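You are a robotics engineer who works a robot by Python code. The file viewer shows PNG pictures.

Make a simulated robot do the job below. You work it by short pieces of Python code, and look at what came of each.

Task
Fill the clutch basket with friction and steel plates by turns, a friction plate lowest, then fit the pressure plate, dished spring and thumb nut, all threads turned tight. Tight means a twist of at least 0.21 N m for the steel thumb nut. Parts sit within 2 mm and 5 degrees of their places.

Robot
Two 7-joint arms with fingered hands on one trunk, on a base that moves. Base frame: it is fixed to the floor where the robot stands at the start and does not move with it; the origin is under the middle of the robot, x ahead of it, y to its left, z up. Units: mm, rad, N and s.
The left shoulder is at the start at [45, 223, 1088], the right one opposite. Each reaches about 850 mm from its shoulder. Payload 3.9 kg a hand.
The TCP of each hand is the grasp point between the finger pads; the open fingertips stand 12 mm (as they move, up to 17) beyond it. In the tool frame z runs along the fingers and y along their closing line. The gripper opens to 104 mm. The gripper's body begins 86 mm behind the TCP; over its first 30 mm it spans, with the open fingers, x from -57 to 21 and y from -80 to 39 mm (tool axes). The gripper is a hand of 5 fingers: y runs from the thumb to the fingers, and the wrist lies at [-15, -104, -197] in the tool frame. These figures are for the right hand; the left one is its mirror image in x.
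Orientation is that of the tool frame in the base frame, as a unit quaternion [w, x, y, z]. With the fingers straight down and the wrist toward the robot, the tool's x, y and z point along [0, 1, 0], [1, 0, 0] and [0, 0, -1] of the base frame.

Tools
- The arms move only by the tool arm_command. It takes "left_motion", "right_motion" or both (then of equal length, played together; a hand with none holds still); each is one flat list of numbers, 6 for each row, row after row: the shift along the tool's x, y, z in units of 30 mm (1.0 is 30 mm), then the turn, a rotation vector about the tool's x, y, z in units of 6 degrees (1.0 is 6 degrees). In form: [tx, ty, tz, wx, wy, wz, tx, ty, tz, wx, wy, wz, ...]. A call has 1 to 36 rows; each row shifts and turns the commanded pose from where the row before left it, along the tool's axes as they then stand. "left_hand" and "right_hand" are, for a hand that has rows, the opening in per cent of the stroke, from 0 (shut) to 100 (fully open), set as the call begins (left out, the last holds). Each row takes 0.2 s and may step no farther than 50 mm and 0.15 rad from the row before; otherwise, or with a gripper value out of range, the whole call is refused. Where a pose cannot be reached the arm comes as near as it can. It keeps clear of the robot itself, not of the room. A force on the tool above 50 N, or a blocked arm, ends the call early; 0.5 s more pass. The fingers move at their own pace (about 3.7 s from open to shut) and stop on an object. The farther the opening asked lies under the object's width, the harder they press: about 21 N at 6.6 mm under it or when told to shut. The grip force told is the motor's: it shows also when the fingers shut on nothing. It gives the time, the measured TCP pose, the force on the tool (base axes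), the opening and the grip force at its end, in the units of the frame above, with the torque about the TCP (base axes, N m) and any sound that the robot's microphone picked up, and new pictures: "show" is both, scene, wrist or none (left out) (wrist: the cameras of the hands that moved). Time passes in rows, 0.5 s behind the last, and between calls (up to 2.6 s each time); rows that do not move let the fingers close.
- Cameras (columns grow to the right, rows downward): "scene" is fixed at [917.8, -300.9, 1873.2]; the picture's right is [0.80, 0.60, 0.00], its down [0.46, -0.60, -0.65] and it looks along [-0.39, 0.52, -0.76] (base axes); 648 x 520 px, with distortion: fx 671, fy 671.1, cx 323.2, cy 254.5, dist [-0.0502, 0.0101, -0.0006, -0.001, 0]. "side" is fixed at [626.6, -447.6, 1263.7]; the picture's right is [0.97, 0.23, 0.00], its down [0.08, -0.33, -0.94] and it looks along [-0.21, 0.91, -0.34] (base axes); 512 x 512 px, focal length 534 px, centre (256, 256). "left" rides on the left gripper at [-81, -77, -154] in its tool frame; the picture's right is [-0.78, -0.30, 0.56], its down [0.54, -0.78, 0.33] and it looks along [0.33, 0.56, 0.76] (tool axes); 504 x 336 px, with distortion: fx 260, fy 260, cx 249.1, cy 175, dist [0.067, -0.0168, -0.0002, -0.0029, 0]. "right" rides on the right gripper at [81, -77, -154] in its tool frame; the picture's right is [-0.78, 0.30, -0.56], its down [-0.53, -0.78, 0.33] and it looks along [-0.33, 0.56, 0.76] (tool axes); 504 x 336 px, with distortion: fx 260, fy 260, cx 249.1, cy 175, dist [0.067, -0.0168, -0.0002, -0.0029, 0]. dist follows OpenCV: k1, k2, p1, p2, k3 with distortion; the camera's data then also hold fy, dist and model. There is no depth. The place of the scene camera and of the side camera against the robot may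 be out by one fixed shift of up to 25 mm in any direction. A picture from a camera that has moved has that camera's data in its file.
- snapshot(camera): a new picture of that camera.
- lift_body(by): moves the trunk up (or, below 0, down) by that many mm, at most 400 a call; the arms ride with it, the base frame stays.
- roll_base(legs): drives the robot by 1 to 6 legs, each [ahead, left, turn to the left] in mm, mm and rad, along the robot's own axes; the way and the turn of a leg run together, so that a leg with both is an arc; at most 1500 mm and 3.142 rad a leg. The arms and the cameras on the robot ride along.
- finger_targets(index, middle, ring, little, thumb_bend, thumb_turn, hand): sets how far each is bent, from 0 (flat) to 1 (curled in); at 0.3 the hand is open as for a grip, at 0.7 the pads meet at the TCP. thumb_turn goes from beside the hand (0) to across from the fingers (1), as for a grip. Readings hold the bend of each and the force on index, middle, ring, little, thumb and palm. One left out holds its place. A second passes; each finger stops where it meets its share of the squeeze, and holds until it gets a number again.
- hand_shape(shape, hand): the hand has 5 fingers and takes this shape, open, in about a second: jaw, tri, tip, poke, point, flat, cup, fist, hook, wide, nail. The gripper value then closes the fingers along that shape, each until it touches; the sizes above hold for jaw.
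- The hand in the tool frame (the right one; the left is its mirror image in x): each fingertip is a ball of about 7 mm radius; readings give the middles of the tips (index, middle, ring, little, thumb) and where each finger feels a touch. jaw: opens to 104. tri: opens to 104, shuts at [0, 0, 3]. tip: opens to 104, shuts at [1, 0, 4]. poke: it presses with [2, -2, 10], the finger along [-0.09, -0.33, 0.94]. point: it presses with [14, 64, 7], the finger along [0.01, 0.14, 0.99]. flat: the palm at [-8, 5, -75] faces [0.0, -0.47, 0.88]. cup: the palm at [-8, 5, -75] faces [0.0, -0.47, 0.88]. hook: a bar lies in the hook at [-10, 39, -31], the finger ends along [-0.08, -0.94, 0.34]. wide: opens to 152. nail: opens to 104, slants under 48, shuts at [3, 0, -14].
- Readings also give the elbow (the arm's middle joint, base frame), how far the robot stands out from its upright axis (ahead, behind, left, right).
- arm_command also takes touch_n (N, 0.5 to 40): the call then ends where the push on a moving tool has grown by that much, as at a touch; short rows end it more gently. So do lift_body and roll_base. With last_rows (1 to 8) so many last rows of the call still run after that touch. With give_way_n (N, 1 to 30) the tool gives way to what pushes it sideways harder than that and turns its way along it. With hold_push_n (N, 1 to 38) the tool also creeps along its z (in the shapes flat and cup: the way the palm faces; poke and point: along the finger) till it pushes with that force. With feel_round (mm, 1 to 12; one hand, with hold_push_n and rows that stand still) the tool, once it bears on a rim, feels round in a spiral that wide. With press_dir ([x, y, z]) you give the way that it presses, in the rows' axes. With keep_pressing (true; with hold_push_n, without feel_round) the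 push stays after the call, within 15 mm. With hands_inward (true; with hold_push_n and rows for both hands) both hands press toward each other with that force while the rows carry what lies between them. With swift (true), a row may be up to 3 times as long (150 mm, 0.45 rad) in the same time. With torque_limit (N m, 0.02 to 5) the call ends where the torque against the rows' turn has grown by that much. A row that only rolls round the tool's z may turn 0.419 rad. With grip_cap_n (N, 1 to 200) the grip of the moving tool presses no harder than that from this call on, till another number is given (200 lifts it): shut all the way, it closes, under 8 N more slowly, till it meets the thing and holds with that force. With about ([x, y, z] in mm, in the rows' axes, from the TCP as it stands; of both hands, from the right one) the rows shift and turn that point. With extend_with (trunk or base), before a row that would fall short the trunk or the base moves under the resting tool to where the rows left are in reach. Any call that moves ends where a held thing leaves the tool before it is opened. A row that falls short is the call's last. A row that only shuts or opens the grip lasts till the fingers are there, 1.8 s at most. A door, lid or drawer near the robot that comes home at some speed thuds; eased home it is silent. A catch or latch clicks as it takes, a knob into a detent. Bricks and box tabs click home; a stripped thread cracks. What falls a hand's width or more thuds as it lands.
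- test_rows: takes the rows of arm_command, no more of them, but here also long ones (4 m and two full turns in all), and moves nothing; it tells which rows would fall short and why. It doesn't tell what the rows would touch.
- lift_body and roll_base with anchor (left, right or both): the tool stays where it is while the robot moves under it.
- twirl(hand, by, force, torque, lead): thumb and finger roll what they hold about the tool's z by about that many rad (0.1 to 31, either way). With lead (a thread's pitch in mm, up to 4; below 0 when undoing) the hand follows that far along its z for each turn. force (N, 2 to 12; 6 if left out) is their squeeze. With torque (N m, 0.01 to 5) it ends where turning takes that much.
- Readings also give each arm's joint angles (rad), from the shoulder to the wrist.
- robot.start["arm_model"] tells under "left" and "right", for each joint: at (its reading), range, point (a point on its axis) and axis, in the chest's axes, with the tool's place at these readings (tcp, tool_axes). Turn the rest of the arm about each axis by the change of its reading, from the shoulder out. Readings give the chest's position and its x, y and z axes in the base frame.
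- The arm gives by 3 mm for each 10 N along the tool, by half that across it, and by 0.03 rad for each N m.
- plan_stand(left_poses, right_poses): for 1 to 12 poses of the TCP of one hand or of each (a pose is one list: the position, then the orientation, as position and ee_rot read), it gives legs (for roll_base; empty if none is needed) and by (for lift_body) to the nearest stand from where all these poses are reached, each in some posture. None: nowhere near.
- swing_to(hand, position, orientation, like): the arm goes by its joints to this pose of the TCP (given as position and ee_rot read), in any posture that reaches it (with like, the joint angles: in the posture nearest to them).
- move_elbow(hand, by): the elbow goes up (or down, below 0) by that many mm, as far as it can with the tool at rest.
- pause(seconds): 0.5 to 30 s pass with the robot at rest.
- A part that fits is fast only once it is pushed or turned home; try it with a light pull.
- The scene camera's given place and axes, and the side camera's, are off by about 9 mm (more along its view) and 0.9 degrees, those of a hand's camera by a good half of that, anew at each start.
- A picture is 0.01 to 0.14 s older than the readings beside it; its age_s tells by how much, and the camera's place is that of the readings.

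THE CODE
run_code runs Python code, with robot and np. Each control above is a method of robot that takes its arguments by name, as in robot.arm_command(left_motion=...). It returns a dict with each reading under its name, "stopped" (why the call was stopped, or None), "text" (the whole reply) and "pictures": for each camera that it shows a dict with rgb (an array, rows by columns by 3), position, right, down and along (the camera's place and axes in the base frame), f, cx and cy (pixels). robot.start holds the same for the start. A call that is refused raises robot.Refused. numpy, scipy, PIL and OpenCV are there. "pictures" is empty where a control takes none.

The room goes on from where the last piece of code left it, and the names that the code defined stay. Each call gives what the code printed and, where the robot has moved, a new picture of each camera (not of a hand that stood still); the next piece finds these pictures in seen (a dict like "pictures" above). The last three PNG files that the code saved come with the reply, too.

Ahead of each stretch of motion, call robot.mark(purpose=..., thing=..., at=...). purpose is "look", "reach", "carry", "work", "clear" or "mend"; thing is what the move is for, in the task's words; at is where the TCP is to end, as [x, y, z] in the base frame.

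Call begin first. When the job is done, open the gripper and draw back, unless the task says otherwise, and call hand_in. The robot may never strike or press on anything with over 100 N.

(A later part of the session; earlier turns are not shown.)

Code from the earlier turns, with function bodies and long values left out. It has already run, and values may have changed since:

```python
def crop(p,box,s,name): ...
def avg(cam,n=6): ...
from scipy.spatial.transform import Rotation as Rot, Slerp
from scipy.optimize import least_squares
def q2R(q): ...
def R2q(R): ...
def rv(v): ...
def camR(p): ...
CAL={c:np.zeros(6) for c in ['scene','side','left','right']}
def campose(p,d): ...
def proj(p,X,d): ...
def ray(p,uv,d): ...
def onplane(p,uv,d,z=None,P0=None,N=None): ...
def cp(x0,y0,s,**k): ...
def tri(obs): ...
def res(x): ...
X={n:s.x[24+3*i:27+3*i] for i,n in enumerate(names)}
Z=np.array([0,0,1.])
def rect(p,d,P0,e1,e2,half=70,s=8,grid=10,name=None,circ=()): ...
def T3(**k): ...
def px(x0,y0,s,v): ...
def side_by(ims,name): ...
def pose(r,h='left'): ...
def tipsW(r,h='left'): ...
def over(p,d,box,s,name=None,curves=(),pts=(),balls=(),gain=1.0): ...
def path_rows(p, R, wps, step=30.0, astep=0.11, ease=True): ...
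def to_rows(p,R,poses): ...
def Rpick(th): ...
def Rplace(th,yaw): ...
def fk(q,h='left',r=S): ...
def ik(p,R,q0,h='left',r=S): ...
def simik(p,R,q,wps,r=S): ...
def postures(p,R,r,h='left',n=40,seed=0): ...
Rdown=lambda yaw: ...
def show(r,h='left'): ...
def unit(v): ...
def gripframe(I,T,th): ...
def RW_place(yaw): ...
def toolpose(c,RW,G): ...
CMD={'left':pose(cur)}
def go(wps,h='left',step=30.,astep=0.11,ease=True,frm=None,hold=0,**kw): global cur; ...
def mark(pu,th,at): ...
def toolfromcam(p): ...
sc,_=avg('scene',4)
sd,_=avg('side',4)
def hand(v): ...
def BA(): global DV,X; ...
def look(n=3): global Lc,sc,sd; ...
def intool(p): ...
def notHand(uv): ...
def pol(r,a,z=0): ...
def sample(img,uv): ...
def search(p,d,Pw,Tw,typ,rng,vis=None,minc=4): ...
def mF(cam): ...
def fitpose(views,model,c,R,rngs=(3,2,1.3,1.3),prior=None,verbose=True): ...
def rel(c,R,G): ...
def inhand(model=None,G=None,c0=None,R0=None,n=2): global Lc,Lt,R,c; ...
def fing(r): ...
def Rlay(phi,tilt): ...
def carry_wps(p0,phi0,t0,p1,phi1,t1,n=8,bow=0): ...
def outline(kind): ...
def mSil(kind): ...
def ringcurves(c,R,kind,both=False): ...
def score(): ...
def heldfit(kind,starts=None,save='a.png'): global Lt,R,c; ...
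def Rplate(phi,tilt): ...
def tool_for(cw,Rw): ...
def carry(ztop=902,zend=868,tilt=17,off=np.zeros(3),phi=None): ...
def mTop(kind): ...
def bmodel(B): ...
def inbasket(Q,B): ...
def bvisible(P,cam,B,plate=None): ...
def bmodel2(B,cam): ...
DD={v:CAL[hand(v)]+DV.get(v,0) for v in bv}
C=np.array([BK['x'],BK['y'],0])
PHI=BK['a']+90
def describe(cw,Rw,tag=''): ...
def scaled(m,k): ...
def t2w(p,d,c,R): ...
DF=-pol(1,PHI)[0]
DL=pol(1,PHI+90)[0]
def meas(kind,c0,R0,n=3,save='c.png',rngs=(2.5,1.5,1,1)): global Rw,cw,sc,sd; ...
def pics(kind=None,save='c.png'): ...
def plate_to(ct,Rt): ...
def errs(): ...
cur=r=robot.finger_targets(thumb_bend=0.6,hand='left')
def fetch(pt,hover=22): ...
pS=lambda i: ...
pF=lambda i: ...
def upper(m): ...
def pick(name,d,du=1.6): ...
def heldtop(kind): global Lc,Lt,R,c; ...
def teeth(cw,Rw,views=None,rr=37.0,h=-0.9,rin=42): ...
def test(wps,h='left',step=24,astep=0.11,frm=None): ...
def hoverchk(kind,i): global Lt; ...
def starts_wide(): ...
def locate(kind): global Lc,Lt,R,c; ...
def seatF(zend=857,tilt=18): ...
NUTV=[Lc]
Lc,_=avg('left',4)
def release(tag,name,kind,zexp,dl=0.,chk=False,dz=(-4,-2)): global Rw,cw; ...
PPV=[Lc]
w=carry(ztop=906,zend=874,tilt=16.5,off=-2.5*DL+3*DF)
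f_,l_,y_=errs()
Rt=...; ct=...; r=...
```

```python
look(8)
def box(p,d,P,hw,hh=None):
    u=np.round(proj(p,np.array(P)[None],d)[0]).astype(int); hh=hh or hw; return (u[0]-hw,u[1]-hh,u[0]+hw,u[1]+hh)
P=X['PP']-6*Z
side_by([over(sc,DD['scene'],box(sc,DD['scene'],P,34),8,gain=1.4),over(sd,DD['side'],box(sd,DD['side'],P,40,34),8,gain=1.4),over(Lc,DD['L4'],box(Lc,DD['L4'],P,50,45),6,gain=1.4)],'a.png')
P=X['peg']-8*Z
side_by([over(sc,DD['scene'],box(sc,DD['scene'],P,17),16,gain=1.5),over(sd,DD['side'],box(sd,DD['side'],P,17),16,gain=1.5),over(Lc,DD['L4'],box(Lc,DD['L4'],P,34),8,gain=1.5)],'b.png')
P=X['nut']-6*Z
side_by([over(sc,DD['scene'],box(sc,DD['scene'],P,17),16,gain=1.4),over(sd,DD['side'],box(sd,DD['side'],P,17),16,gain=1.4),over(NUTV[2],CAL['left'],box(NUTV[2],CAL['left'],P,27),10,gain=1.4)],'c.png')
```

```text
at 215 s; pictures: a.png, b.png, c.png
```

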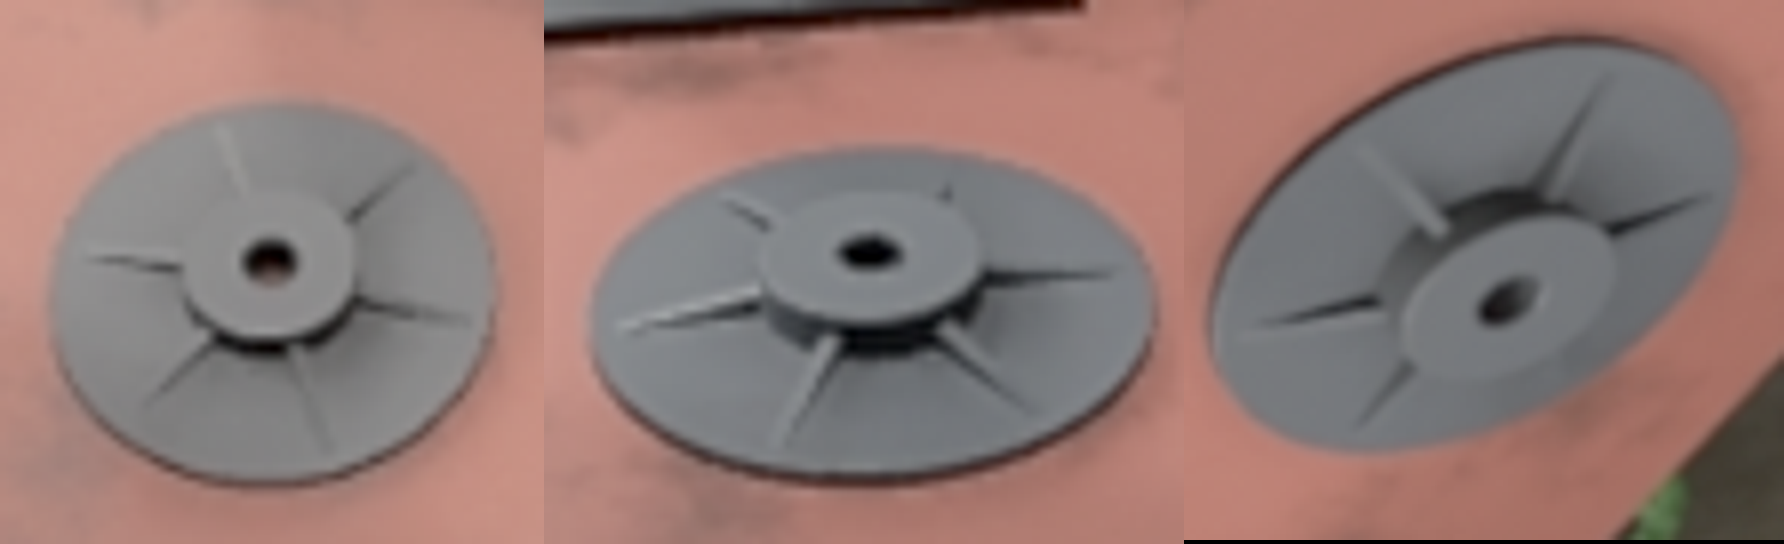

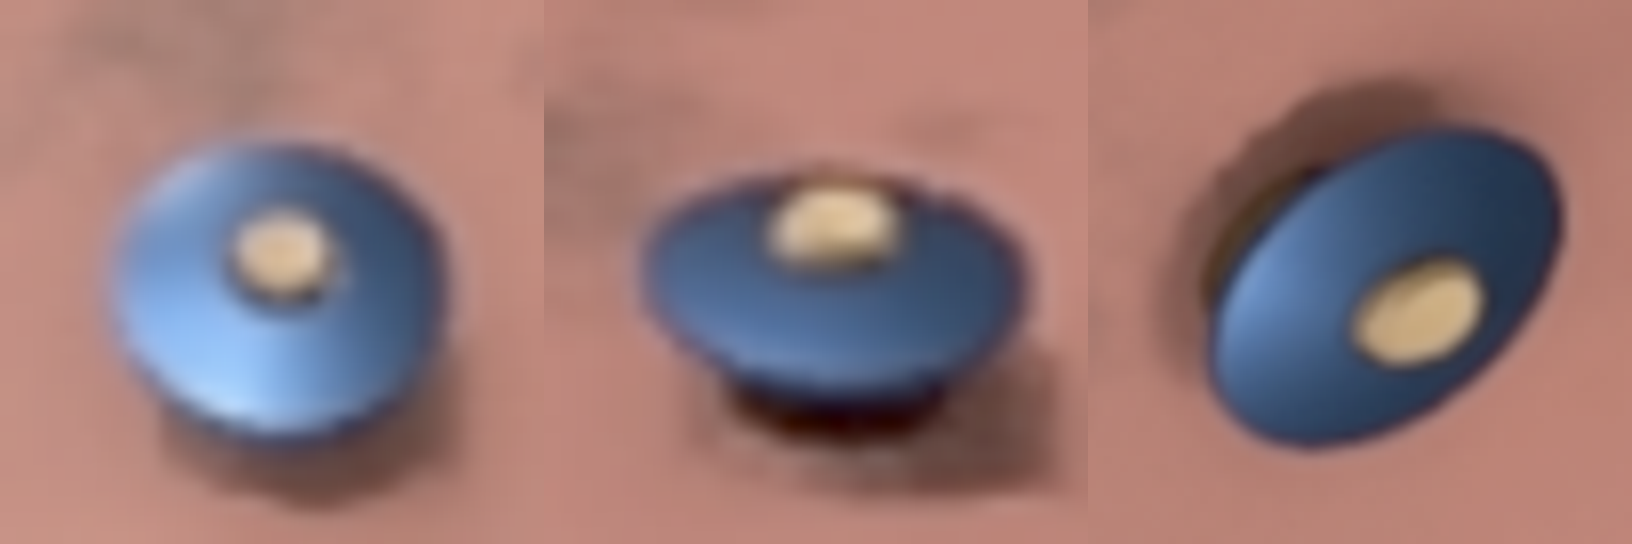

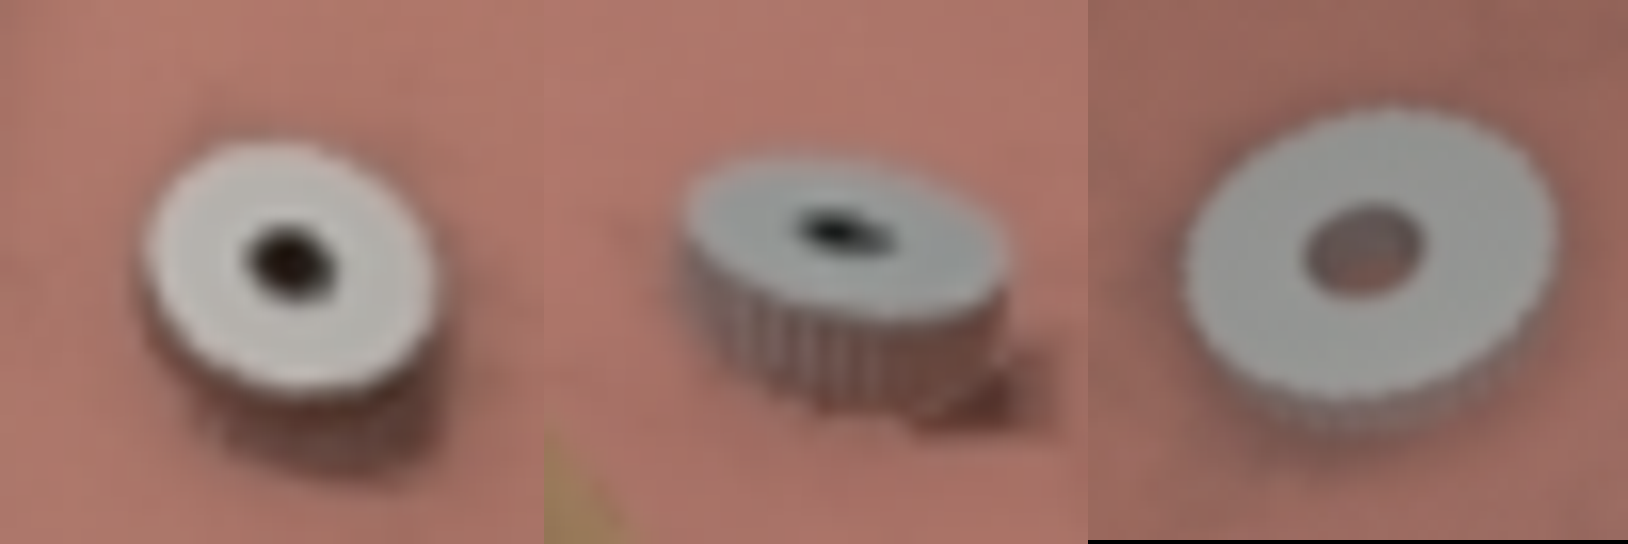

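```python
def circfit(views,x0,arcs=None,rngs=(2,1.3,1),fix={},sign=0,verbose=True):
    x=np.array(x0,float)
    for rng in rngs:
        D=[]
        for vi,(p,d) in enumerate(views):
            a=np.arange(0,360,6.); cam=campose(p,d)[1]-x[:3]; ca=pol(1,a)@unit(cam*[1,1,0])
            if arcs=='far': a=a[ca<0.05]
            if arcs=='near': a=a[ca>0.1]
            P=x[:3]+pol(x[3],a); u=proj(p,P,d); t=proj(p,P+0.1*pol(1,a+90),d)-u; t/=np.linalg.norm(t,axis=1)[:,None]; n=np.c_[t[:,1],-t[:,0]]
            n*=np.sign(((proj(p,P+0.1*pol(1,a),d)-u)*n).sum(1))[:,None]
            s=np.arange(-rng,rng+.01,.1); I=sample(p['f64'],u[:,None]+s[None,:,None]*n[:,None]); G=np.gradient(I,axis=1)
            g=np.linalg.norm(G,axis=2) if sign==0 else sign*G.mean(2); k=g.argmax(1); ok=(k>0)&(k<len(s)-1)&(g.max(1)>0.45)
            D.append((p,d,a[ok],(u+s[k][:,None]*n)[ok],n[ok]))
        def f(y):
            r=[((proj(p,y[:3]+pol(y[3],a),d)-m)*n).sum(1)/0.2 for p,d,a,m,n in D if len(a)]
            return np.concatenate(r+[[(y[k]-v)*50 for k,v in fix.items()]])
        s_=least_squares(f,x,loss='soft_l1'); x=s_.x
    if verbose: print('   circ',x.round(2),[len(q[2]) for q in D],round(np.median(abs(s_.fun))*.2,2))
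    return x
FV=[(sc,DD['scene']),(sd,DD['side'])]
print('PP hole'); h_=circfit(FV,[*X['PP'],6.6],sign=1)
print('PP boss near'); b_=circfit(FV,[*h_[:3],20.5],arcs='near',sign=-1,fix={0:h_[0],1:h_[1],2:h_[2]})
print('PP rim far'); r_=circfit(FV,[*h_[:2],801,54],arcs='far',fix={0:h_[0],1:h_[1]})
print('PP rim near top'); circfit(FV,[*h_[:2],801,54],arcs='near',sign=-1,fix={0:h_[0],1:h_[1]})
print('PP rim near bottom'); circfit(FV,[*h_[:2],797,54],arcs='near',sign=1,fix={0:h_[0],1:h_[1]})
print('boss base'); circfit(FV,[*h_[:2],803,b_[3]],arcs='near',sign=1,fix={0:h_[0],1:h_[1],3:b_[3]})
print('spring'); s_=circfit(FV,[*X['peg'][:2],810,20.5])
print('nut hole'); nh=circfit(FV,[*X['nut'],5.3],sign=1)
print('nut top'); nt=circfit(FV,[*X['nut'],17],sign=-1)
side_by([rect(sc,DD['scene'],np.r_[h_[:2],804],np.array([1.,0,0]),np.array([0,1.,0]),half=60,s=7),rect(sd,DD['side'],np.r_[h_[:2],804],np.array([1.,0,0]),np.array([0,1.,0]),half=60,s=7)],'a.png')
```

```text
PP hole
   circ [442.42 207.67 811.57   6.1 ] [60, 60] 0.19
PP boss near
   circ [442.42 207.67 811.55  20.97] [27, 28] 0.21
PP rim far
   circ [442.43 207.68 800.74  53.53] [31, 31] 0.1
PP rim near top
   circ [442.42 207.68 800.3   51.81] [28, 27] 0.1
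PP rim near bottom
   circ [442.43 207.68 799.03  53.93] [28, 28] 0.11
boss base
   circ [442.42 207.68 802.65  20.97] [26, 21] 0.1
spring
   circ [525.89 297.15 810.95  20.11] [60, 56] 0.16
nut hole
   circ [771.31 377.4  812.94   4.72] [60, 60] 0.1
nut top
   circ [771.29 377.15 813.08  15.97] [60, 60] 0.1
at 215 s; pictures: a.png
```

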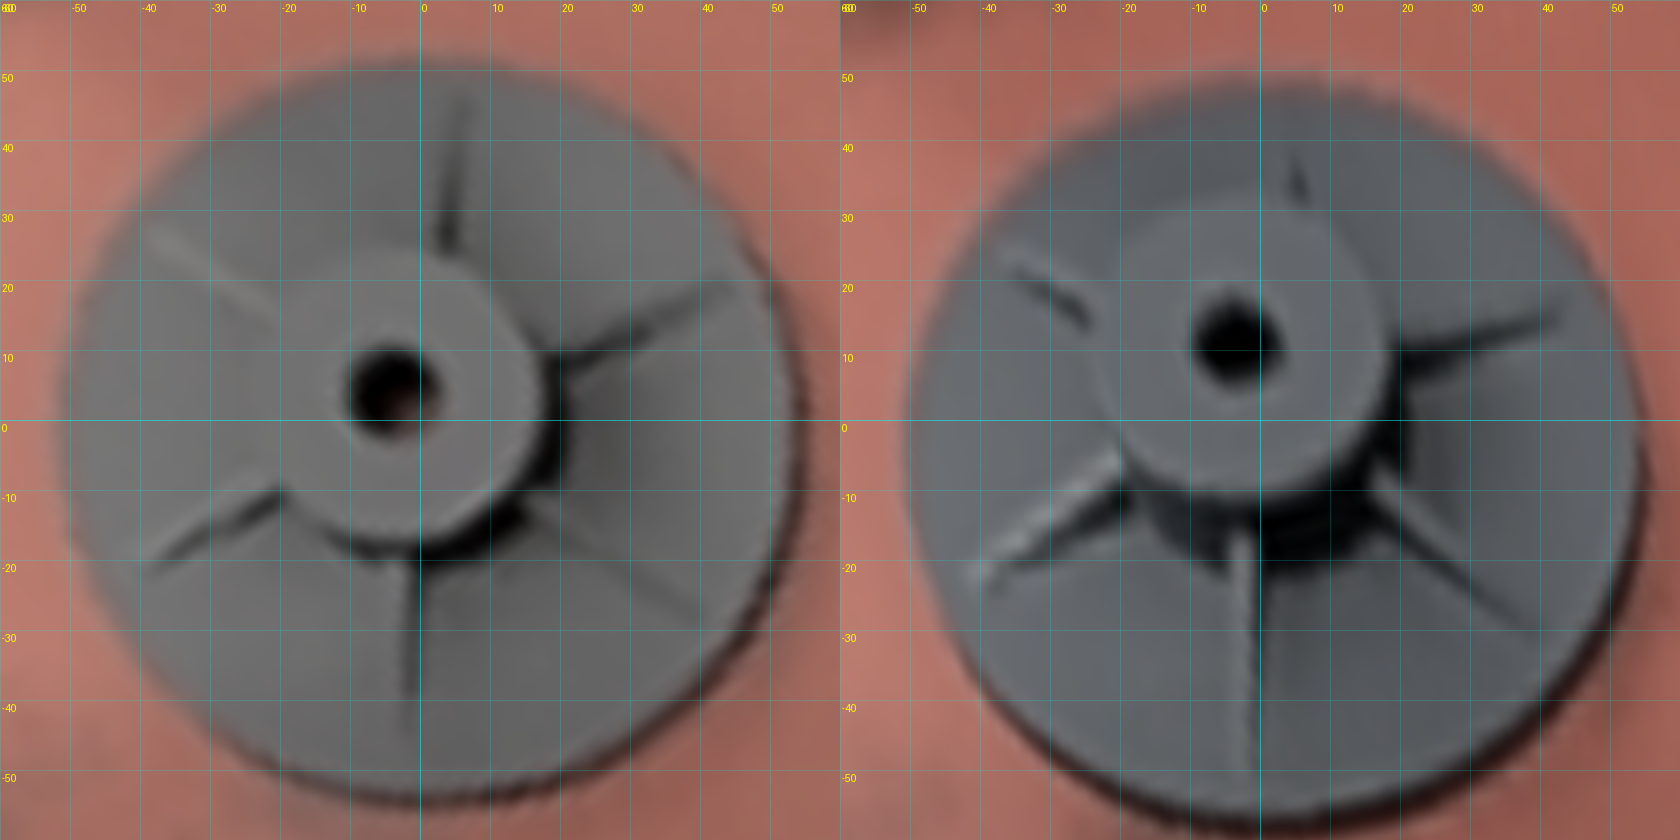

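```python
PPc=np.array([442.42,207.67,811.6]); SPc=np.array([525.89,297.15,811.0]); NUc=np.array([771.3,377.25,813.0])
def arc(p1,R1,bow=40,n=10,frm=None,rs=1.1):
    p0,R0=frm if frm is not None else CMD['left']; sl=Slerp([0,1],Rot.from_matrix([R0,R1])); w=[]
    for s in np.arange(1,n+1)/n:
        h=s*s*(3-2*s); q=(1-h)*p0+h*p1; q[2]+=bow*np.sin(np.pi*s); w.append((q,sl(min(1,s*rs)).as_matrix()))
    return w
Rp=Rdown(-5)
w=arc(PPc+45*Z,Rp,bow=75); t=test(w+[(PPc+2*Z,Rp)])
for yaw in (-5,10,25,40):
    print(yaw); t=test([w[4],w[-1],(PPc+2*Z,Rp),(PPc+90*Z,Rp),(C+905*Z,Rdown(yaw)),(C+853*Z,Rdown(yaw))],step=100,astep=0.5)
print({k:cur[k] for k in cur if 'chest' in k or 'stand' in k or 'trunk' in k or 'joint' in k})
print(robot.plan_stand(left_poses=[list(NUc-3*Z)+list(R2q(Rdown(20))),list(C+865*Z)+list(R2q(Rdown(25)))])['text'])
```

```text
every row is in reach
left fingertips at the last pose, as now bent (base frame): [[447.0, 200.0, 808.0], [447.0, 220.0, 809.0], [447.0, 236.0, 814.0], [447.0, 250.0, 825.0], [421.0, 211.0, 811.0]]
-5
every row is in reach
left fingertips at the last pose, as now bent (base frame): [[370.0, 357.0, 848.0], [370.0, 376.0, 849.0], [370.0, 392.0, 854.0], [371.0, 407.0, 866.0], [344.0, 367.0, 851.0]]
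10
every row is in reach
left fingertips at the last pose, as now bent (base frame): [[372.0, 359.0, 848.0], [367.0, 377.0, 849.0], [363.0, 392.0, 854.0], [359.0, 407.0, 866.0], [344.0, 362.0, 851.0]]
25
every row is in reach
left fingertips at the last pose, as now bent (base frame): [[373.0, 361.0, 848.0], [363.0, 377.0, 849.0], [356.0, 391.0, 854.0], [348.0, 404.0, 865.0], [345.0, 356.0, 851.0]]
40
every row is in reach
left fingertips at the last pose, as now bent (base frame): [[374.0, 363.0, 848.0], [360.0, 376.0, 849.0], [349.0, 388.0, 854.0], [339.0, 399.0, 865.0], [348.0, 352.0, 851.0]]
{'left_joint angles': [0.288, 1.161, -0.271, 1.354, 1.686, -1.548, 1.222], 'right_joint angles': [2.082, 0.159, -1.419, 1.623, -1.723, 1.7, -1.696], "left joints allow a turn about the tool's z of": [2.094, -0.873], 'trunk travel left (down, up)': [-318.0, 74.0], 'stands out': [509.0, 357.0, 624.0, 310.0], 'chest position': [-23.4, 2.1, 1203.1], 'chest axes': [[0.9998, -0.0001, -0.0218], [0.0, 1.0, -0.0024], [0.0218, 0.0024, 0.9998]]}
legs: [[75.0, 0.0, 0.0]]
by: -300.0
at 215 s; pictures: scene, side
```

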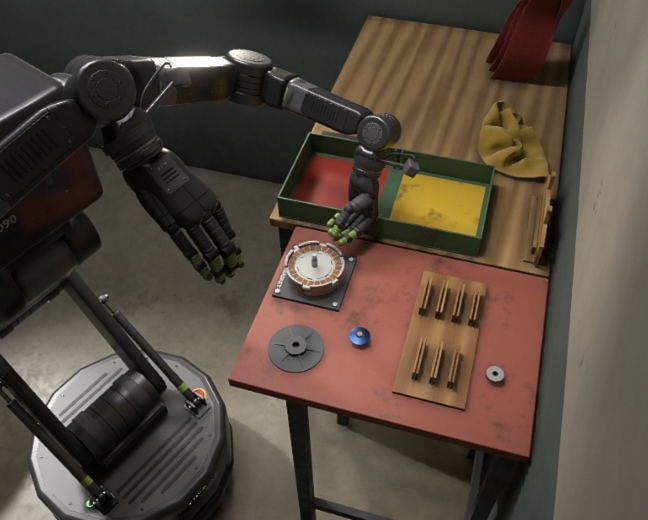

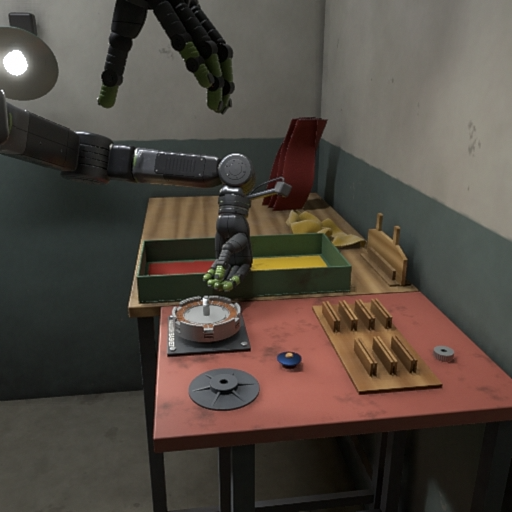

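```python
mark('reach','pressure plate',PPc+3*Z)
r=go(w,step=26,astep=0.11,left_hand=50); fing(r)
r=robot.hand_shape(shape='tip',hand='left'); cur=r; show(r)
look(4)
```

```text
t 218.7 stop None pos [442.7 206.4 855.8] err [ 0.28 -1.27 -0.8 ] deg [0.25 0.07 0.06] F [-0.6, -0.1, -0.6] elbow [142.9, 457.8, 1013.1]
  * left joints allow a turn about the tool's z of [3.84, -0.873]
  w 75.9 ff [0.1, 0.1, 0.0, 0.0, 0.1, 0.1] tips [[-6.4, 45.2, 3.8], [11.2, 45.7, 3.8], [0.0, -46.3, 3.4]] touch None tq [-0.02, -0.01, 0.03]
t 219.6 stop None
  position [442.5, 206.5, 856.0]
  ee_rot [-0.002, 0.737, 0.676, 0.001]
  wrist_force [-0.3, -0.2, -0.2]
  ft_torque [0.0, -0.02, -0.03]
  gripper_width 90.9
  finger_force 0.1
  bend [0.32, 0.9, 0.92, 0.92, 0.34, 0.98]
  finger forces [0.0, 0.1, 0.0, 0.1, 0.1, 0.0]
  fingertips [[0.0, 57.6, 2.1], [8.9, -4.0, -42.2], [25.4, -8.3, -48.7], [37.4, -9.2, -56.2], [-0.2, -58.7, 1.1]]
  joint angles [0.545, 0.834, -0.801, 2.077, 0.482, -1.321, 0.846]
  elbow [145.2, 457.5, 1011.2]
at 222 s; pictures: scene, left, side
```

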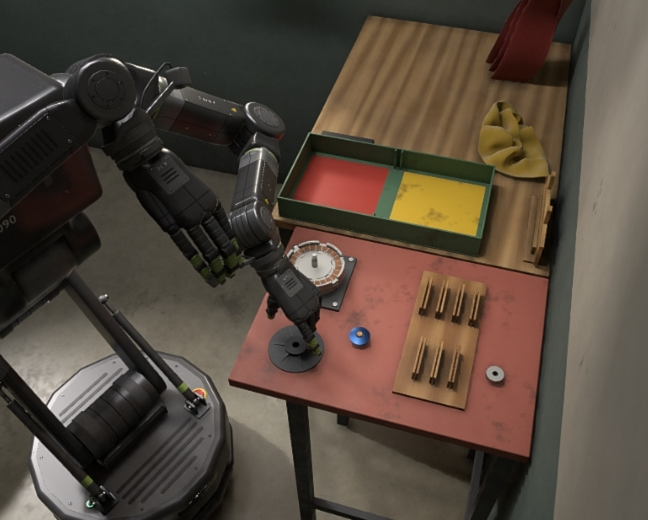

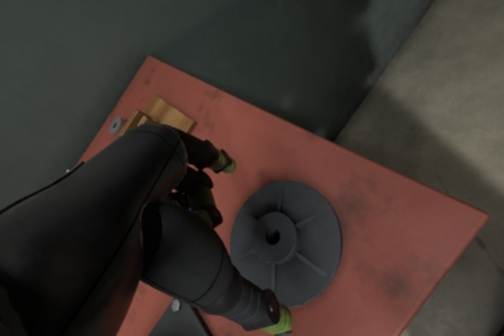

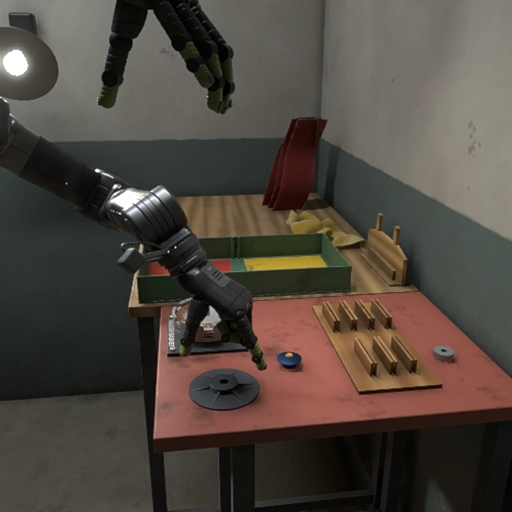

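```python
def cyl_model(circs):
    # circs: (r,z,which) in part frame (z up)
    def m(cam):
        Ps=[];Ts=[]
        for r_,z_,wh in circs:
            a=np.arange(0,360,6. if r_>10 else 15.); ca=pol(1,a)@unit(cam*[1,1,0]); dist=np.linalg.norm(cam[:2])
            if wh=='far': a=a[ca*dist<r_]
            if wh=='near': a=a[ca*dist>r_+0.25*dist]
            Ps.append(pol(r_,a,z_)); Ts.append(pol(1,a+90))
        P=np.concatenate(Ps); return P,np.concatenate(Ts),np.zeros(len(P),int)
    return m
PPM=[(53.5,-10.7,'far'),(53.5,-13.7,'near'),(20.8,0,'all'),(6.3,0,'all')]
def cc(c_,R_,M): return [c_+pol(r_,np.arange(0,361,5.),z_)@R_.T for r_,z_,_ in M]
def yawfix(R0,w=30,wt=0): 
    def f(c_,R_):
        v=Rot.from_matrix(R0.T@R_).as_rotvec(); return np.array([v[0]*wt,v[1]*wt,v[2]*w])
    return f
p,Q=pose(cur); Lt=intool(Lc); c0=Q.T@(PPc-p); R0=Q.T
cp,Rq=fitpose([(Lt,CAL['left'],None)],cyl_model(PPM),c0,R0,rngs=(4,3,2,1.3,1.2),prior=yawfix(R0,wt=1500))
print('pred',c0,'fit',cp,np.degrees(Rot.from_matrix(Rq@R0.T).as_rotvec()))
T=np.array(cur['left_fingertips'])
over(Lt,CAL['left'],(200,140,360,336),6,'a.png',curves=cc(cp,Rq,PPM),balls=[T[0],T[4]],gain=1.6)
TW=tipsW(cur)
side_by([over(sc,DD['scene'],(260,295,340,380),9,balls=[TW[0],TW[4]],gain=1.5),over(sd,DD['side'],(170,325,280,415),8.5,balls=[TW[0],TW[4]],gain=1.5)],'c.png')
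```

```text
  n [125] med res px 0.3
pred [ 0.973 -0.11  44.405] fit [ 2.974  0.067 42.974] [ 0.008  0.024 -0.001]
at 222 s; pictures: a.png, c.png
```

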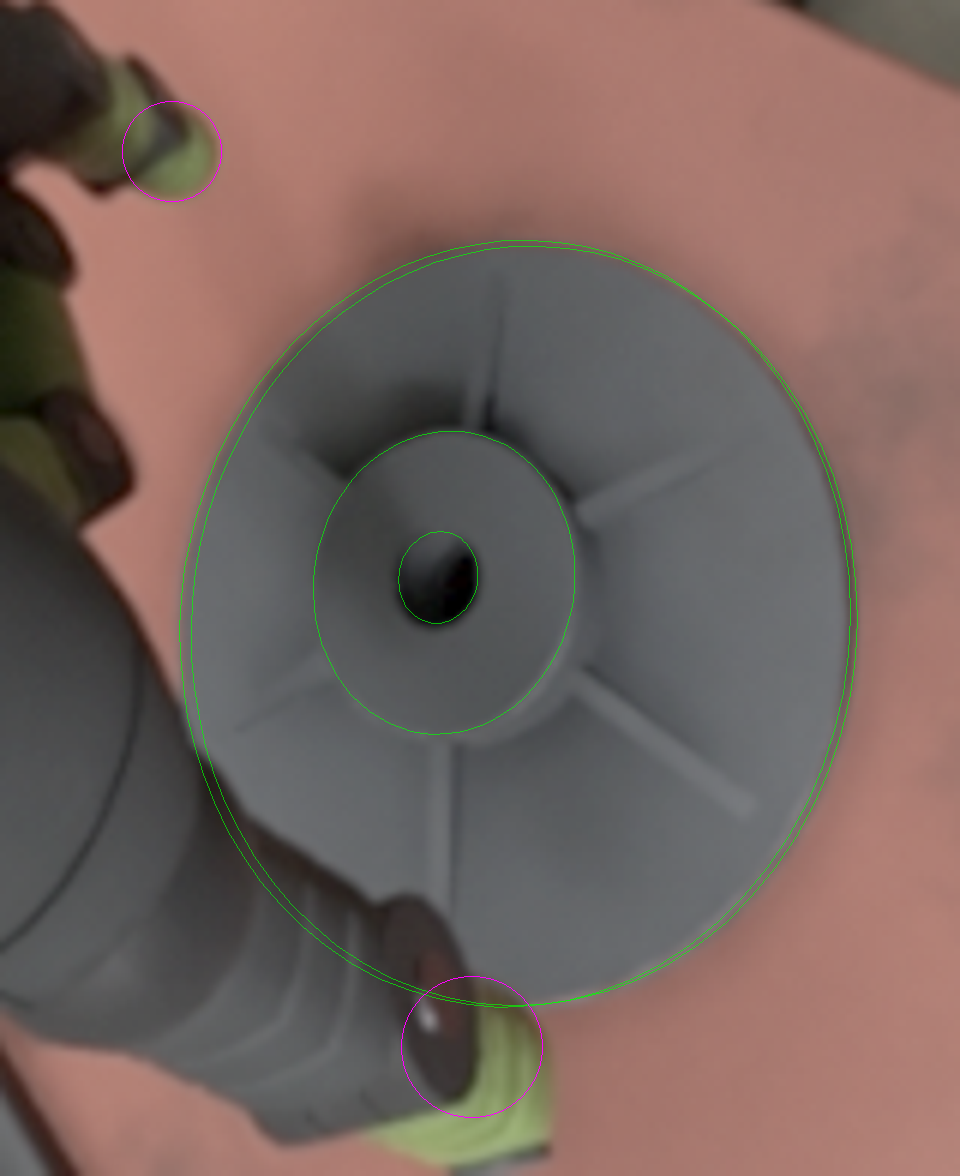

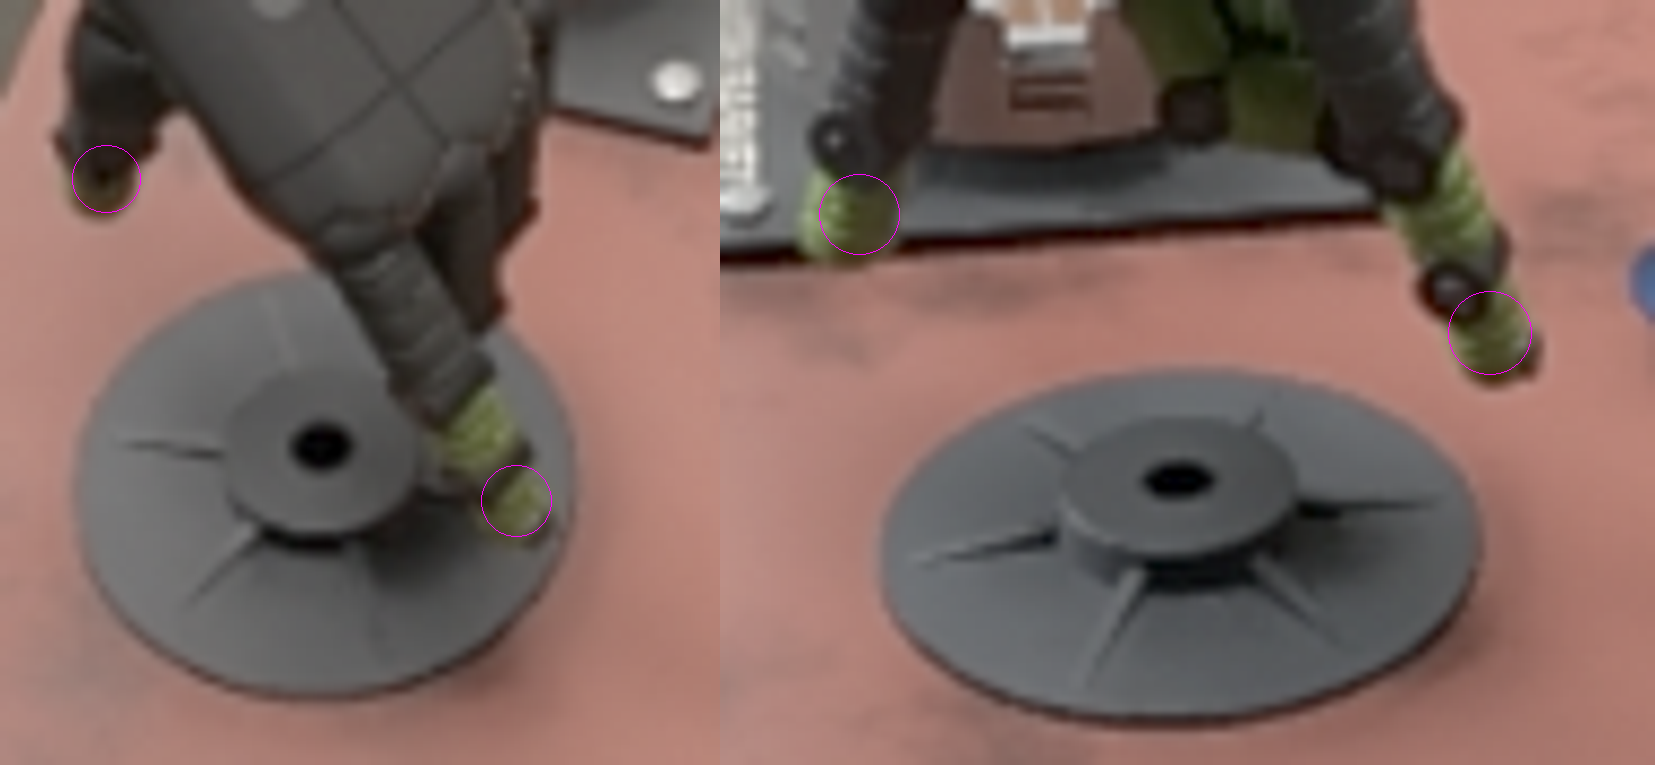

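```python
p_,R_=CMD['left']; tgt=p_+R_@np.array([1.5,0,0])-39.5*Z
r=go([(tgt,R_)],step=5,left_hand=50,touch_n=3); fing(r)
def ppfit(c0,R0,wt=1500,save=True,rngs=(4,3,2,1.3,1.2)):
    global cp,Rq,Lt
    Lt=intool(Lc); cp,Rq=fitpose([(Lt,CAL['left'],None)],cyl_model(PPM),c0,R0,rngs=rngs,prior=yawfix(R0,wt=wt))
    print('pred',c0,'fit',cp,np.degrees(Rot.from_matrix(Rq@R0.T).as_rotvec()))
    T=np.array(cur['left_fingertips'])
    if save: over(Lt,CAL['left'],(180,150,350,336),7,'a.png',curves=cc(cp,Rq,PPM)+[T[[0,4]]],balls=[T[0],T[4]],gain=1.7)
look(4); p,Q=pose(cur); ppfit(Q.T@(PPc-p),Q.T)
TW=tipsW(cur)
side_by([over(sc,DD['scene'],(260,305,335,380),10,balls=[TW[0],TW[4]],gain=1.5),over(sd,DD['side'],(185,340,265,415),10,balls=[TW[0],TW[4]],gain=1.5)],'c.png')
```

```text
t 226.3 stop stopped in row 9 (left hand): the force on the tool changed by as much as was asked; the commanded pose now lies on the row's line, as far along as the tool got pos [441.2 208.6 825.2] err [-1.351 -0.564  8.1  ] deg [ 0.16 -0.01  0.06] F [0.5, -0.1, 0.4] elbow [132.8, 453.8, 1001.0]
  * left_touch [[-3.2, 35.8, 12.9], None, None, None, None]
  * left joints allow a turn about the tool's z of [3.84, -1.047]
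  * stopped in row 9 (left hand) the force on the tool changed by as much as was asked; the commanded pose now lies on the row's line, as far along as the tool got
  w 52.6 ff [0.5, 0.0, 0.1, 0.1, 0.1, 0.1] tips [[-0.1, 33.5, 4.8], [8.4, -4.5, -46.7], [-0.2, -33.8, 2.9]] touch [[-3.2, 35.8, 12.9], None, None, None, None] tq [0.02, 0.0, -0.02]
  n [38] med res px 0.4
pred [-0.86   1.297 13.597] fit [-2.358  0.012  8.102] [-0.    -0.004  0.002]
at 226 s; pictures: scene, left, side, a.png, c.png
```

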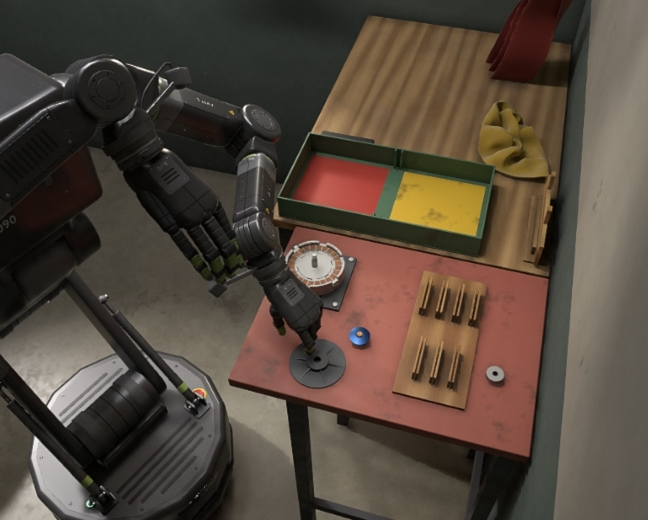

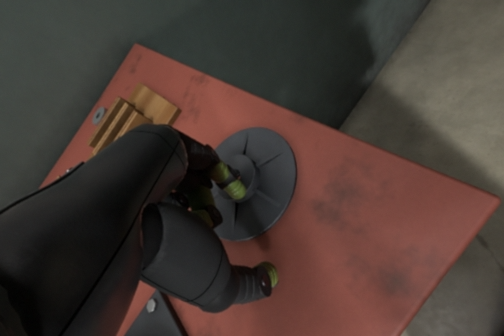

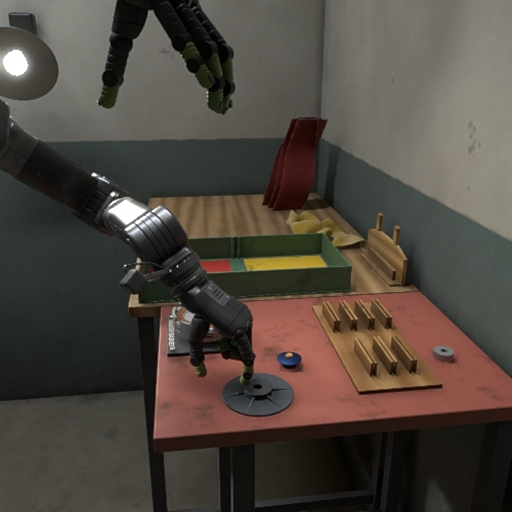

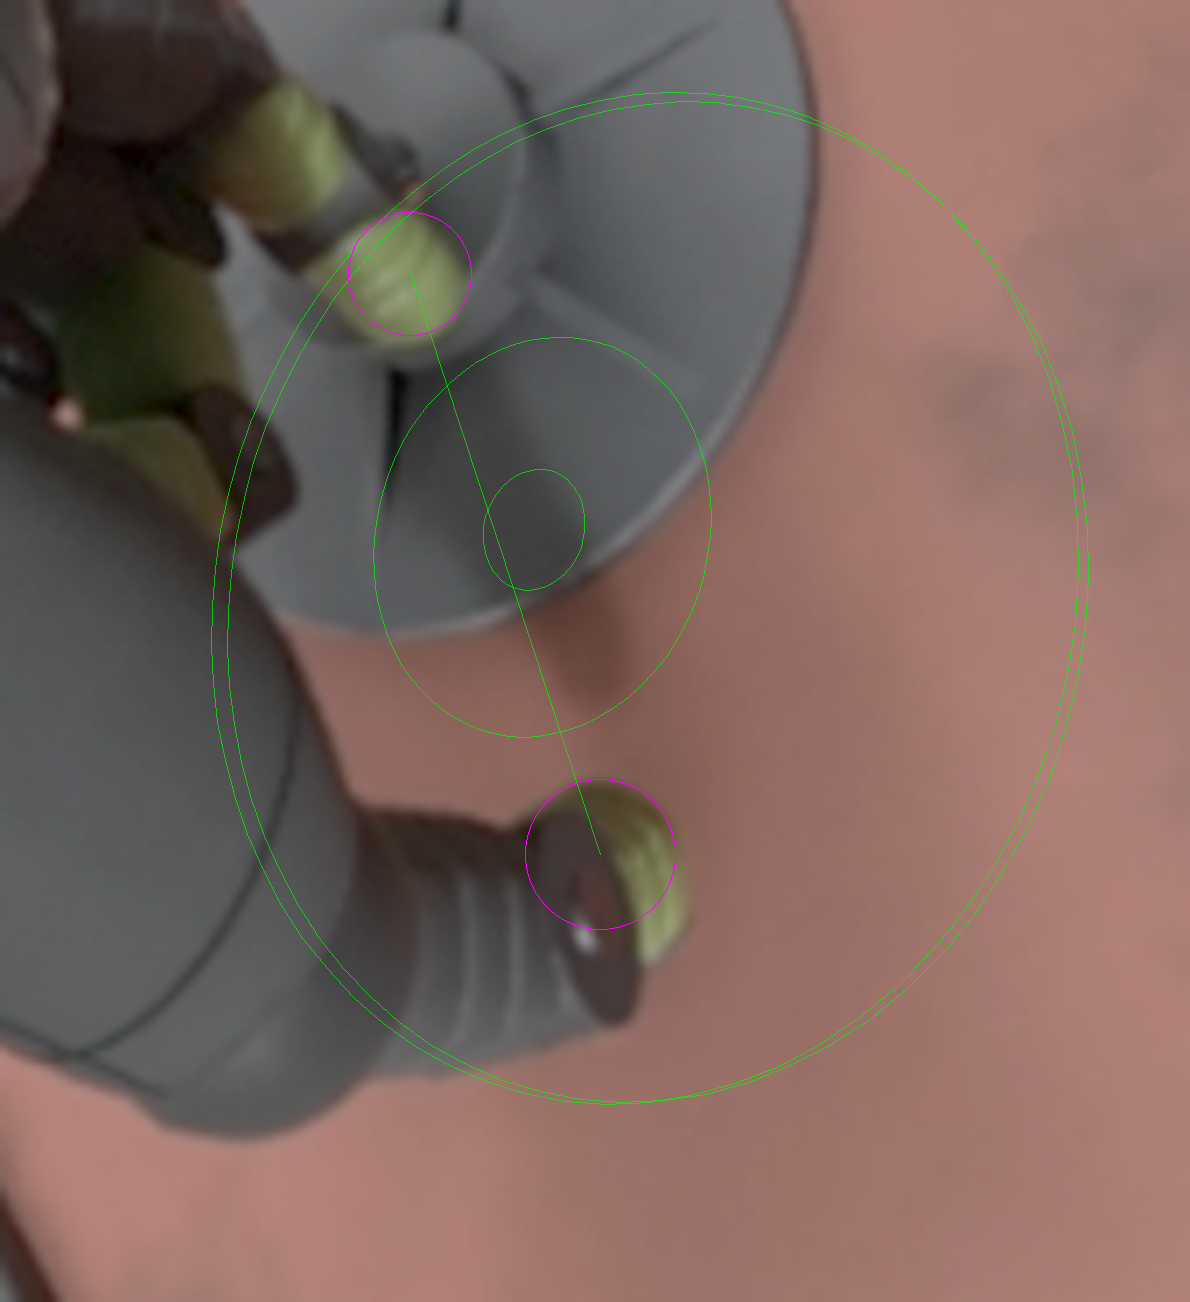

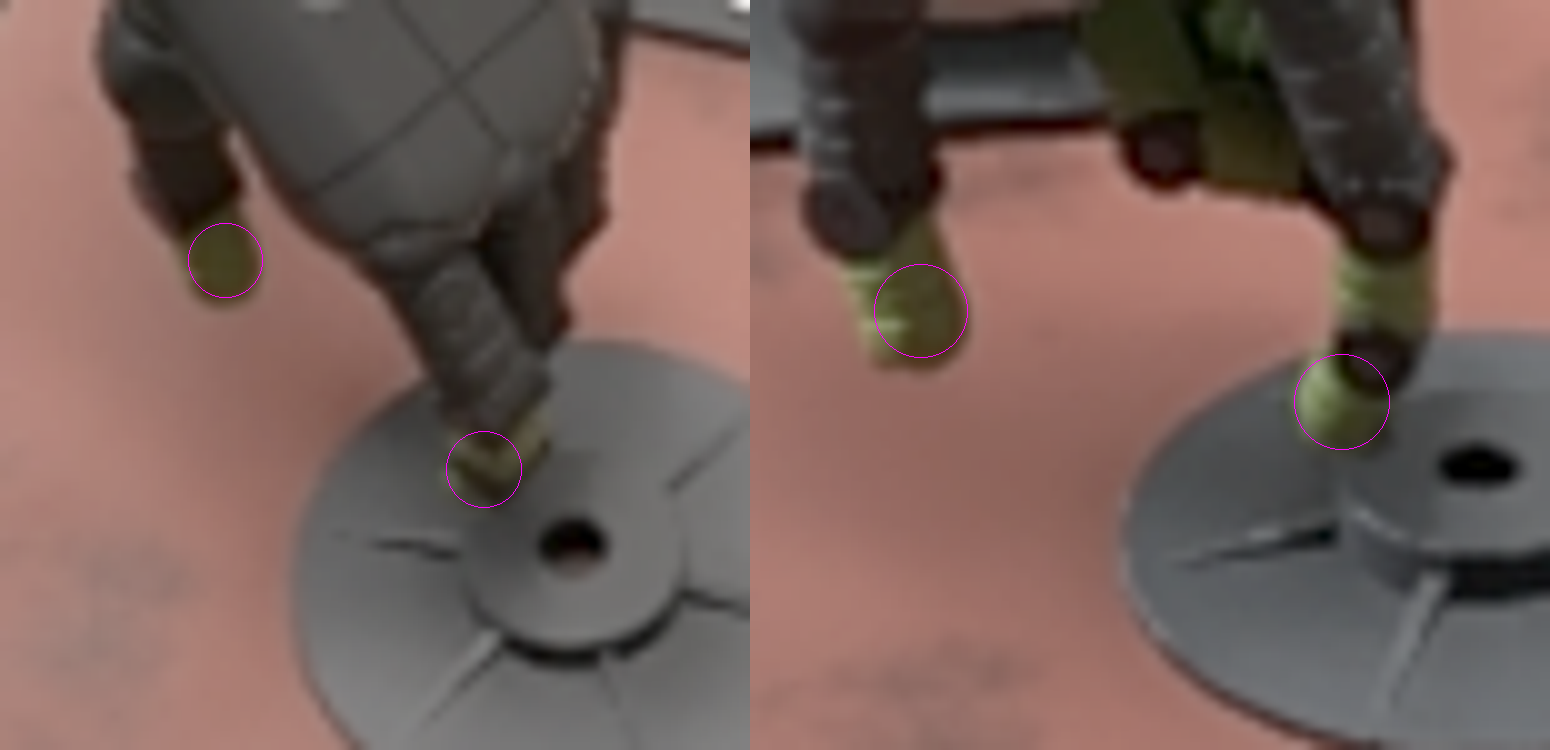

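```python
print(cur['text'][:1500])
look(6); FV=[(sc,DD['scene']),(sd,DD['side'])]
P=tri([(sc,np.array([[260+57.3-.5,305+54.5-.5]]),DD['scene']),(sd,np.array([[185+72.9-.5,340+46.6-.5]]),DD['side'])]); print(P)
h_=circfit(FV,[*P,6.3],sign=1); circfit(FV,[*SPc,20.1]); circfit(FV,[*NUc,16],sign=-1)
side_by([rect(sc,DD['scene'],np.r_[h_[:2],802],np.array([1.,0,0]),np.array([0,1.,0]),half=60,s=7),rect(sd,DD['side'],np.r_[h_[:2],802],np.array([1.,0,0]),np.array([0,1.,0]),half=60,s=7)],'a.png')
```

```text
clock: 226.3
left_position: [441.2, 208.6, 825.2]
left_ee_rot: [-0.001, 0.737, 0.676, 0.001]
left_wrist_force: [0.5, -0.1, 0.4]
left_ft_torque: [0.02, 0.0, -0.02]
left_gripper_width: 52.6
left_finger_force: 0.0
left_shape: tip
left_bend: [0.49, 0.93, 0.95, 0.96, 0.49, 1.0]
left_finger forces: [0.5, 0.0, 0.1, 0.1, 0.1, 0.1]
left_fingertips: [[-0.1, 33.5, 4.8], [8.4, -4.5, -46.7], [24.8, -7.0, -54.9], [36.9, -7.9, -62.2], [-0.2, -33.8, 2.9]]
left_touch: [[-3.2, 35.8, 12.9], -, -, -, -]
left_joint angles: [0.492, 0.827, -0.815, 2.028, 0.429, -1.243, 0.846]
left_elbow: [132.8, 453.8, 1001.0]
right_position: [434.3, 59.5, 1225.2]
right_ee_rot: [0.0, 0.707, 0.707, 0.001]
right_wrist_force: [0.8, -0.3, 1.1]
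right_ft_torque: [-0.03, 0.01, -0.03]
right_gripper_width: 103.6
right_finger_force: 0.1
right_shape: jaw
right_bend: [0.3, 0.3, 0.3, 0.3, 0.3, 0.97]
right_finger forces: [0.0, 0.1, 0.0, 0.0, 0.0, 0.0]
right_fingertips: [[6.4, 57.9, 2.1], [-10.7, 59.0, 3.6], [-27.7, 59.0, -0.5], [-42.6, 56.6, -19.3], [-0.2, -59.3, 2.2]]
right_joint angles: [2.082, 0.154, -1.419, 1.618, -1.723, 1.702, -1.696]
right_elbow: [302.7, -253.3, 1359.3]
left joints allow a turn about the tool's z of: [3.84, -1.047]
trunk travel left (down, up): [-318.0, 74.0]
robot x, y, heading: [0.6, 1.5, 0.001]
stands out: [509.0, 356.0, 534.0, 310.0]
chest position: [-21.5, 2.8, 1203.5]
chest axes: [[0.9998, -0.0001, -0.0223], [0.0, 1.0, -0.0014], [0.0223, 0.0014, 0.9998]]
stopped in row 9 (left hand): the force on th
[494.785 206.556 812.107]
   circ [495.02 206.35 812.     6.22] [60, 60] 0.11
   circ [525.88 297.16 810.91  20.11] [60, 56] 0.11
   circ [771.32 377.12 813.1   15.96] [60, 60] 0.1
at 226 s; pictures: a.png
```

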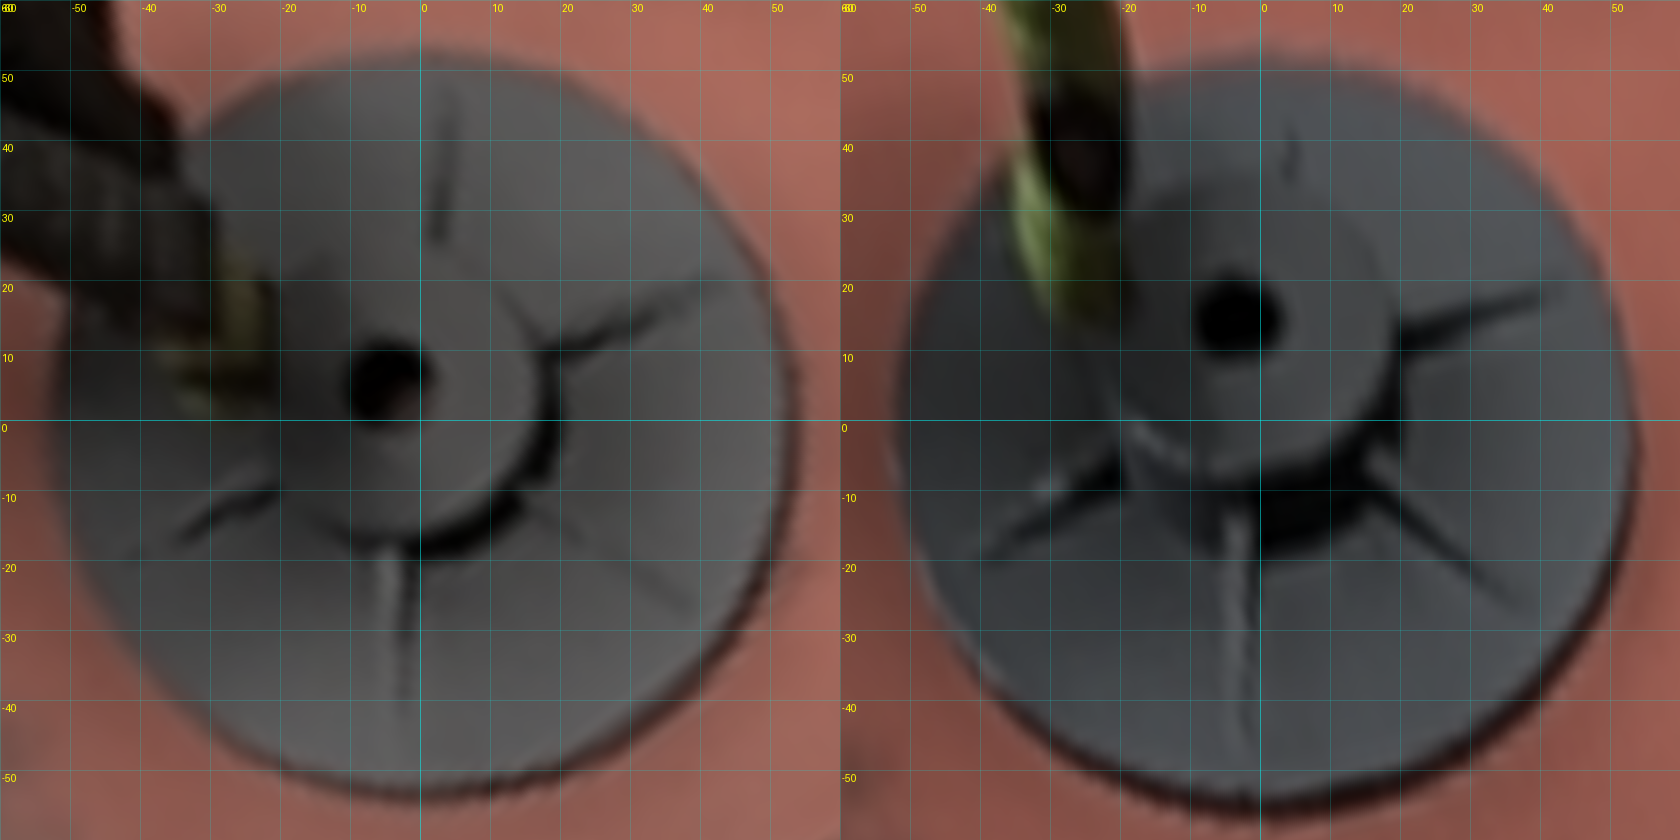

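```python
PPc=np.array([495.0,206.35,812.0])
p_,_=CMD['left']; tgt=np.r_[PPc[:2],820.]+Rp@np.array([1.5,0,0])
mark('mend','pressure plate',tgt-5*Z)
w=[(p_+[3,0,7],Rp),(p_+[16,0,11],Rp),(np.r_[tgt[:2]-[13,0],836],Rp),(np.r_[tgt[:2]-[2,0],832],Rp),(np.r_[tgt[:2],827],Rp),(tgt,Rp)]
r=go(w,step=8,touch_n=3); fing(r)
look(4); p,Q=pose(cur); ppfit(Q.T@(PPc-p)+[1.5,0,0],Q.T)
TW=tipsW(cur); FV=[(sc,DD['scene']),(sd,DD['side'])]
side_by([over(sc,DD['scene'],box(sc,DD['scene'],PPc,38),10,balls=[TW[0],TW[4]],gain=1.5),over(sd,DD['side'],box(sd,DD['side'],PPc,40,38),10,balls=[TW[0],TW[4]],gain=1.5)],'c.png')
```

```text
t 229.7 stop None pos [495.4 207.5 819.8] err [ 0.269 -0.344 -0.2  ] deg [0.25 0.07 0.06] F [0.5, -0.7, 0.4] elbow [166.5, 429.2, 997.9]
  * left joints allow a turn about the tool's z of [3.316, -1.745]
  w 52.9 ff [0.0, 0.0, 0.1, 0.0, 0.0, 0.0] tips [[-0.1, 33.5, 4.8], [8.4, -4.5, -46.7], [-0.2, -33.8, 2.9]] touch None tq [0.01, 0.02, 0.03]
  n [114] med res px 0.2
pred [ 0.287 -0.287  7.795] fit [ 0.643 -1.332  8.473] [-0.002  0.006 -0.   ]
at 230 s; pictures: scene, left, side, a.png, c.png
```

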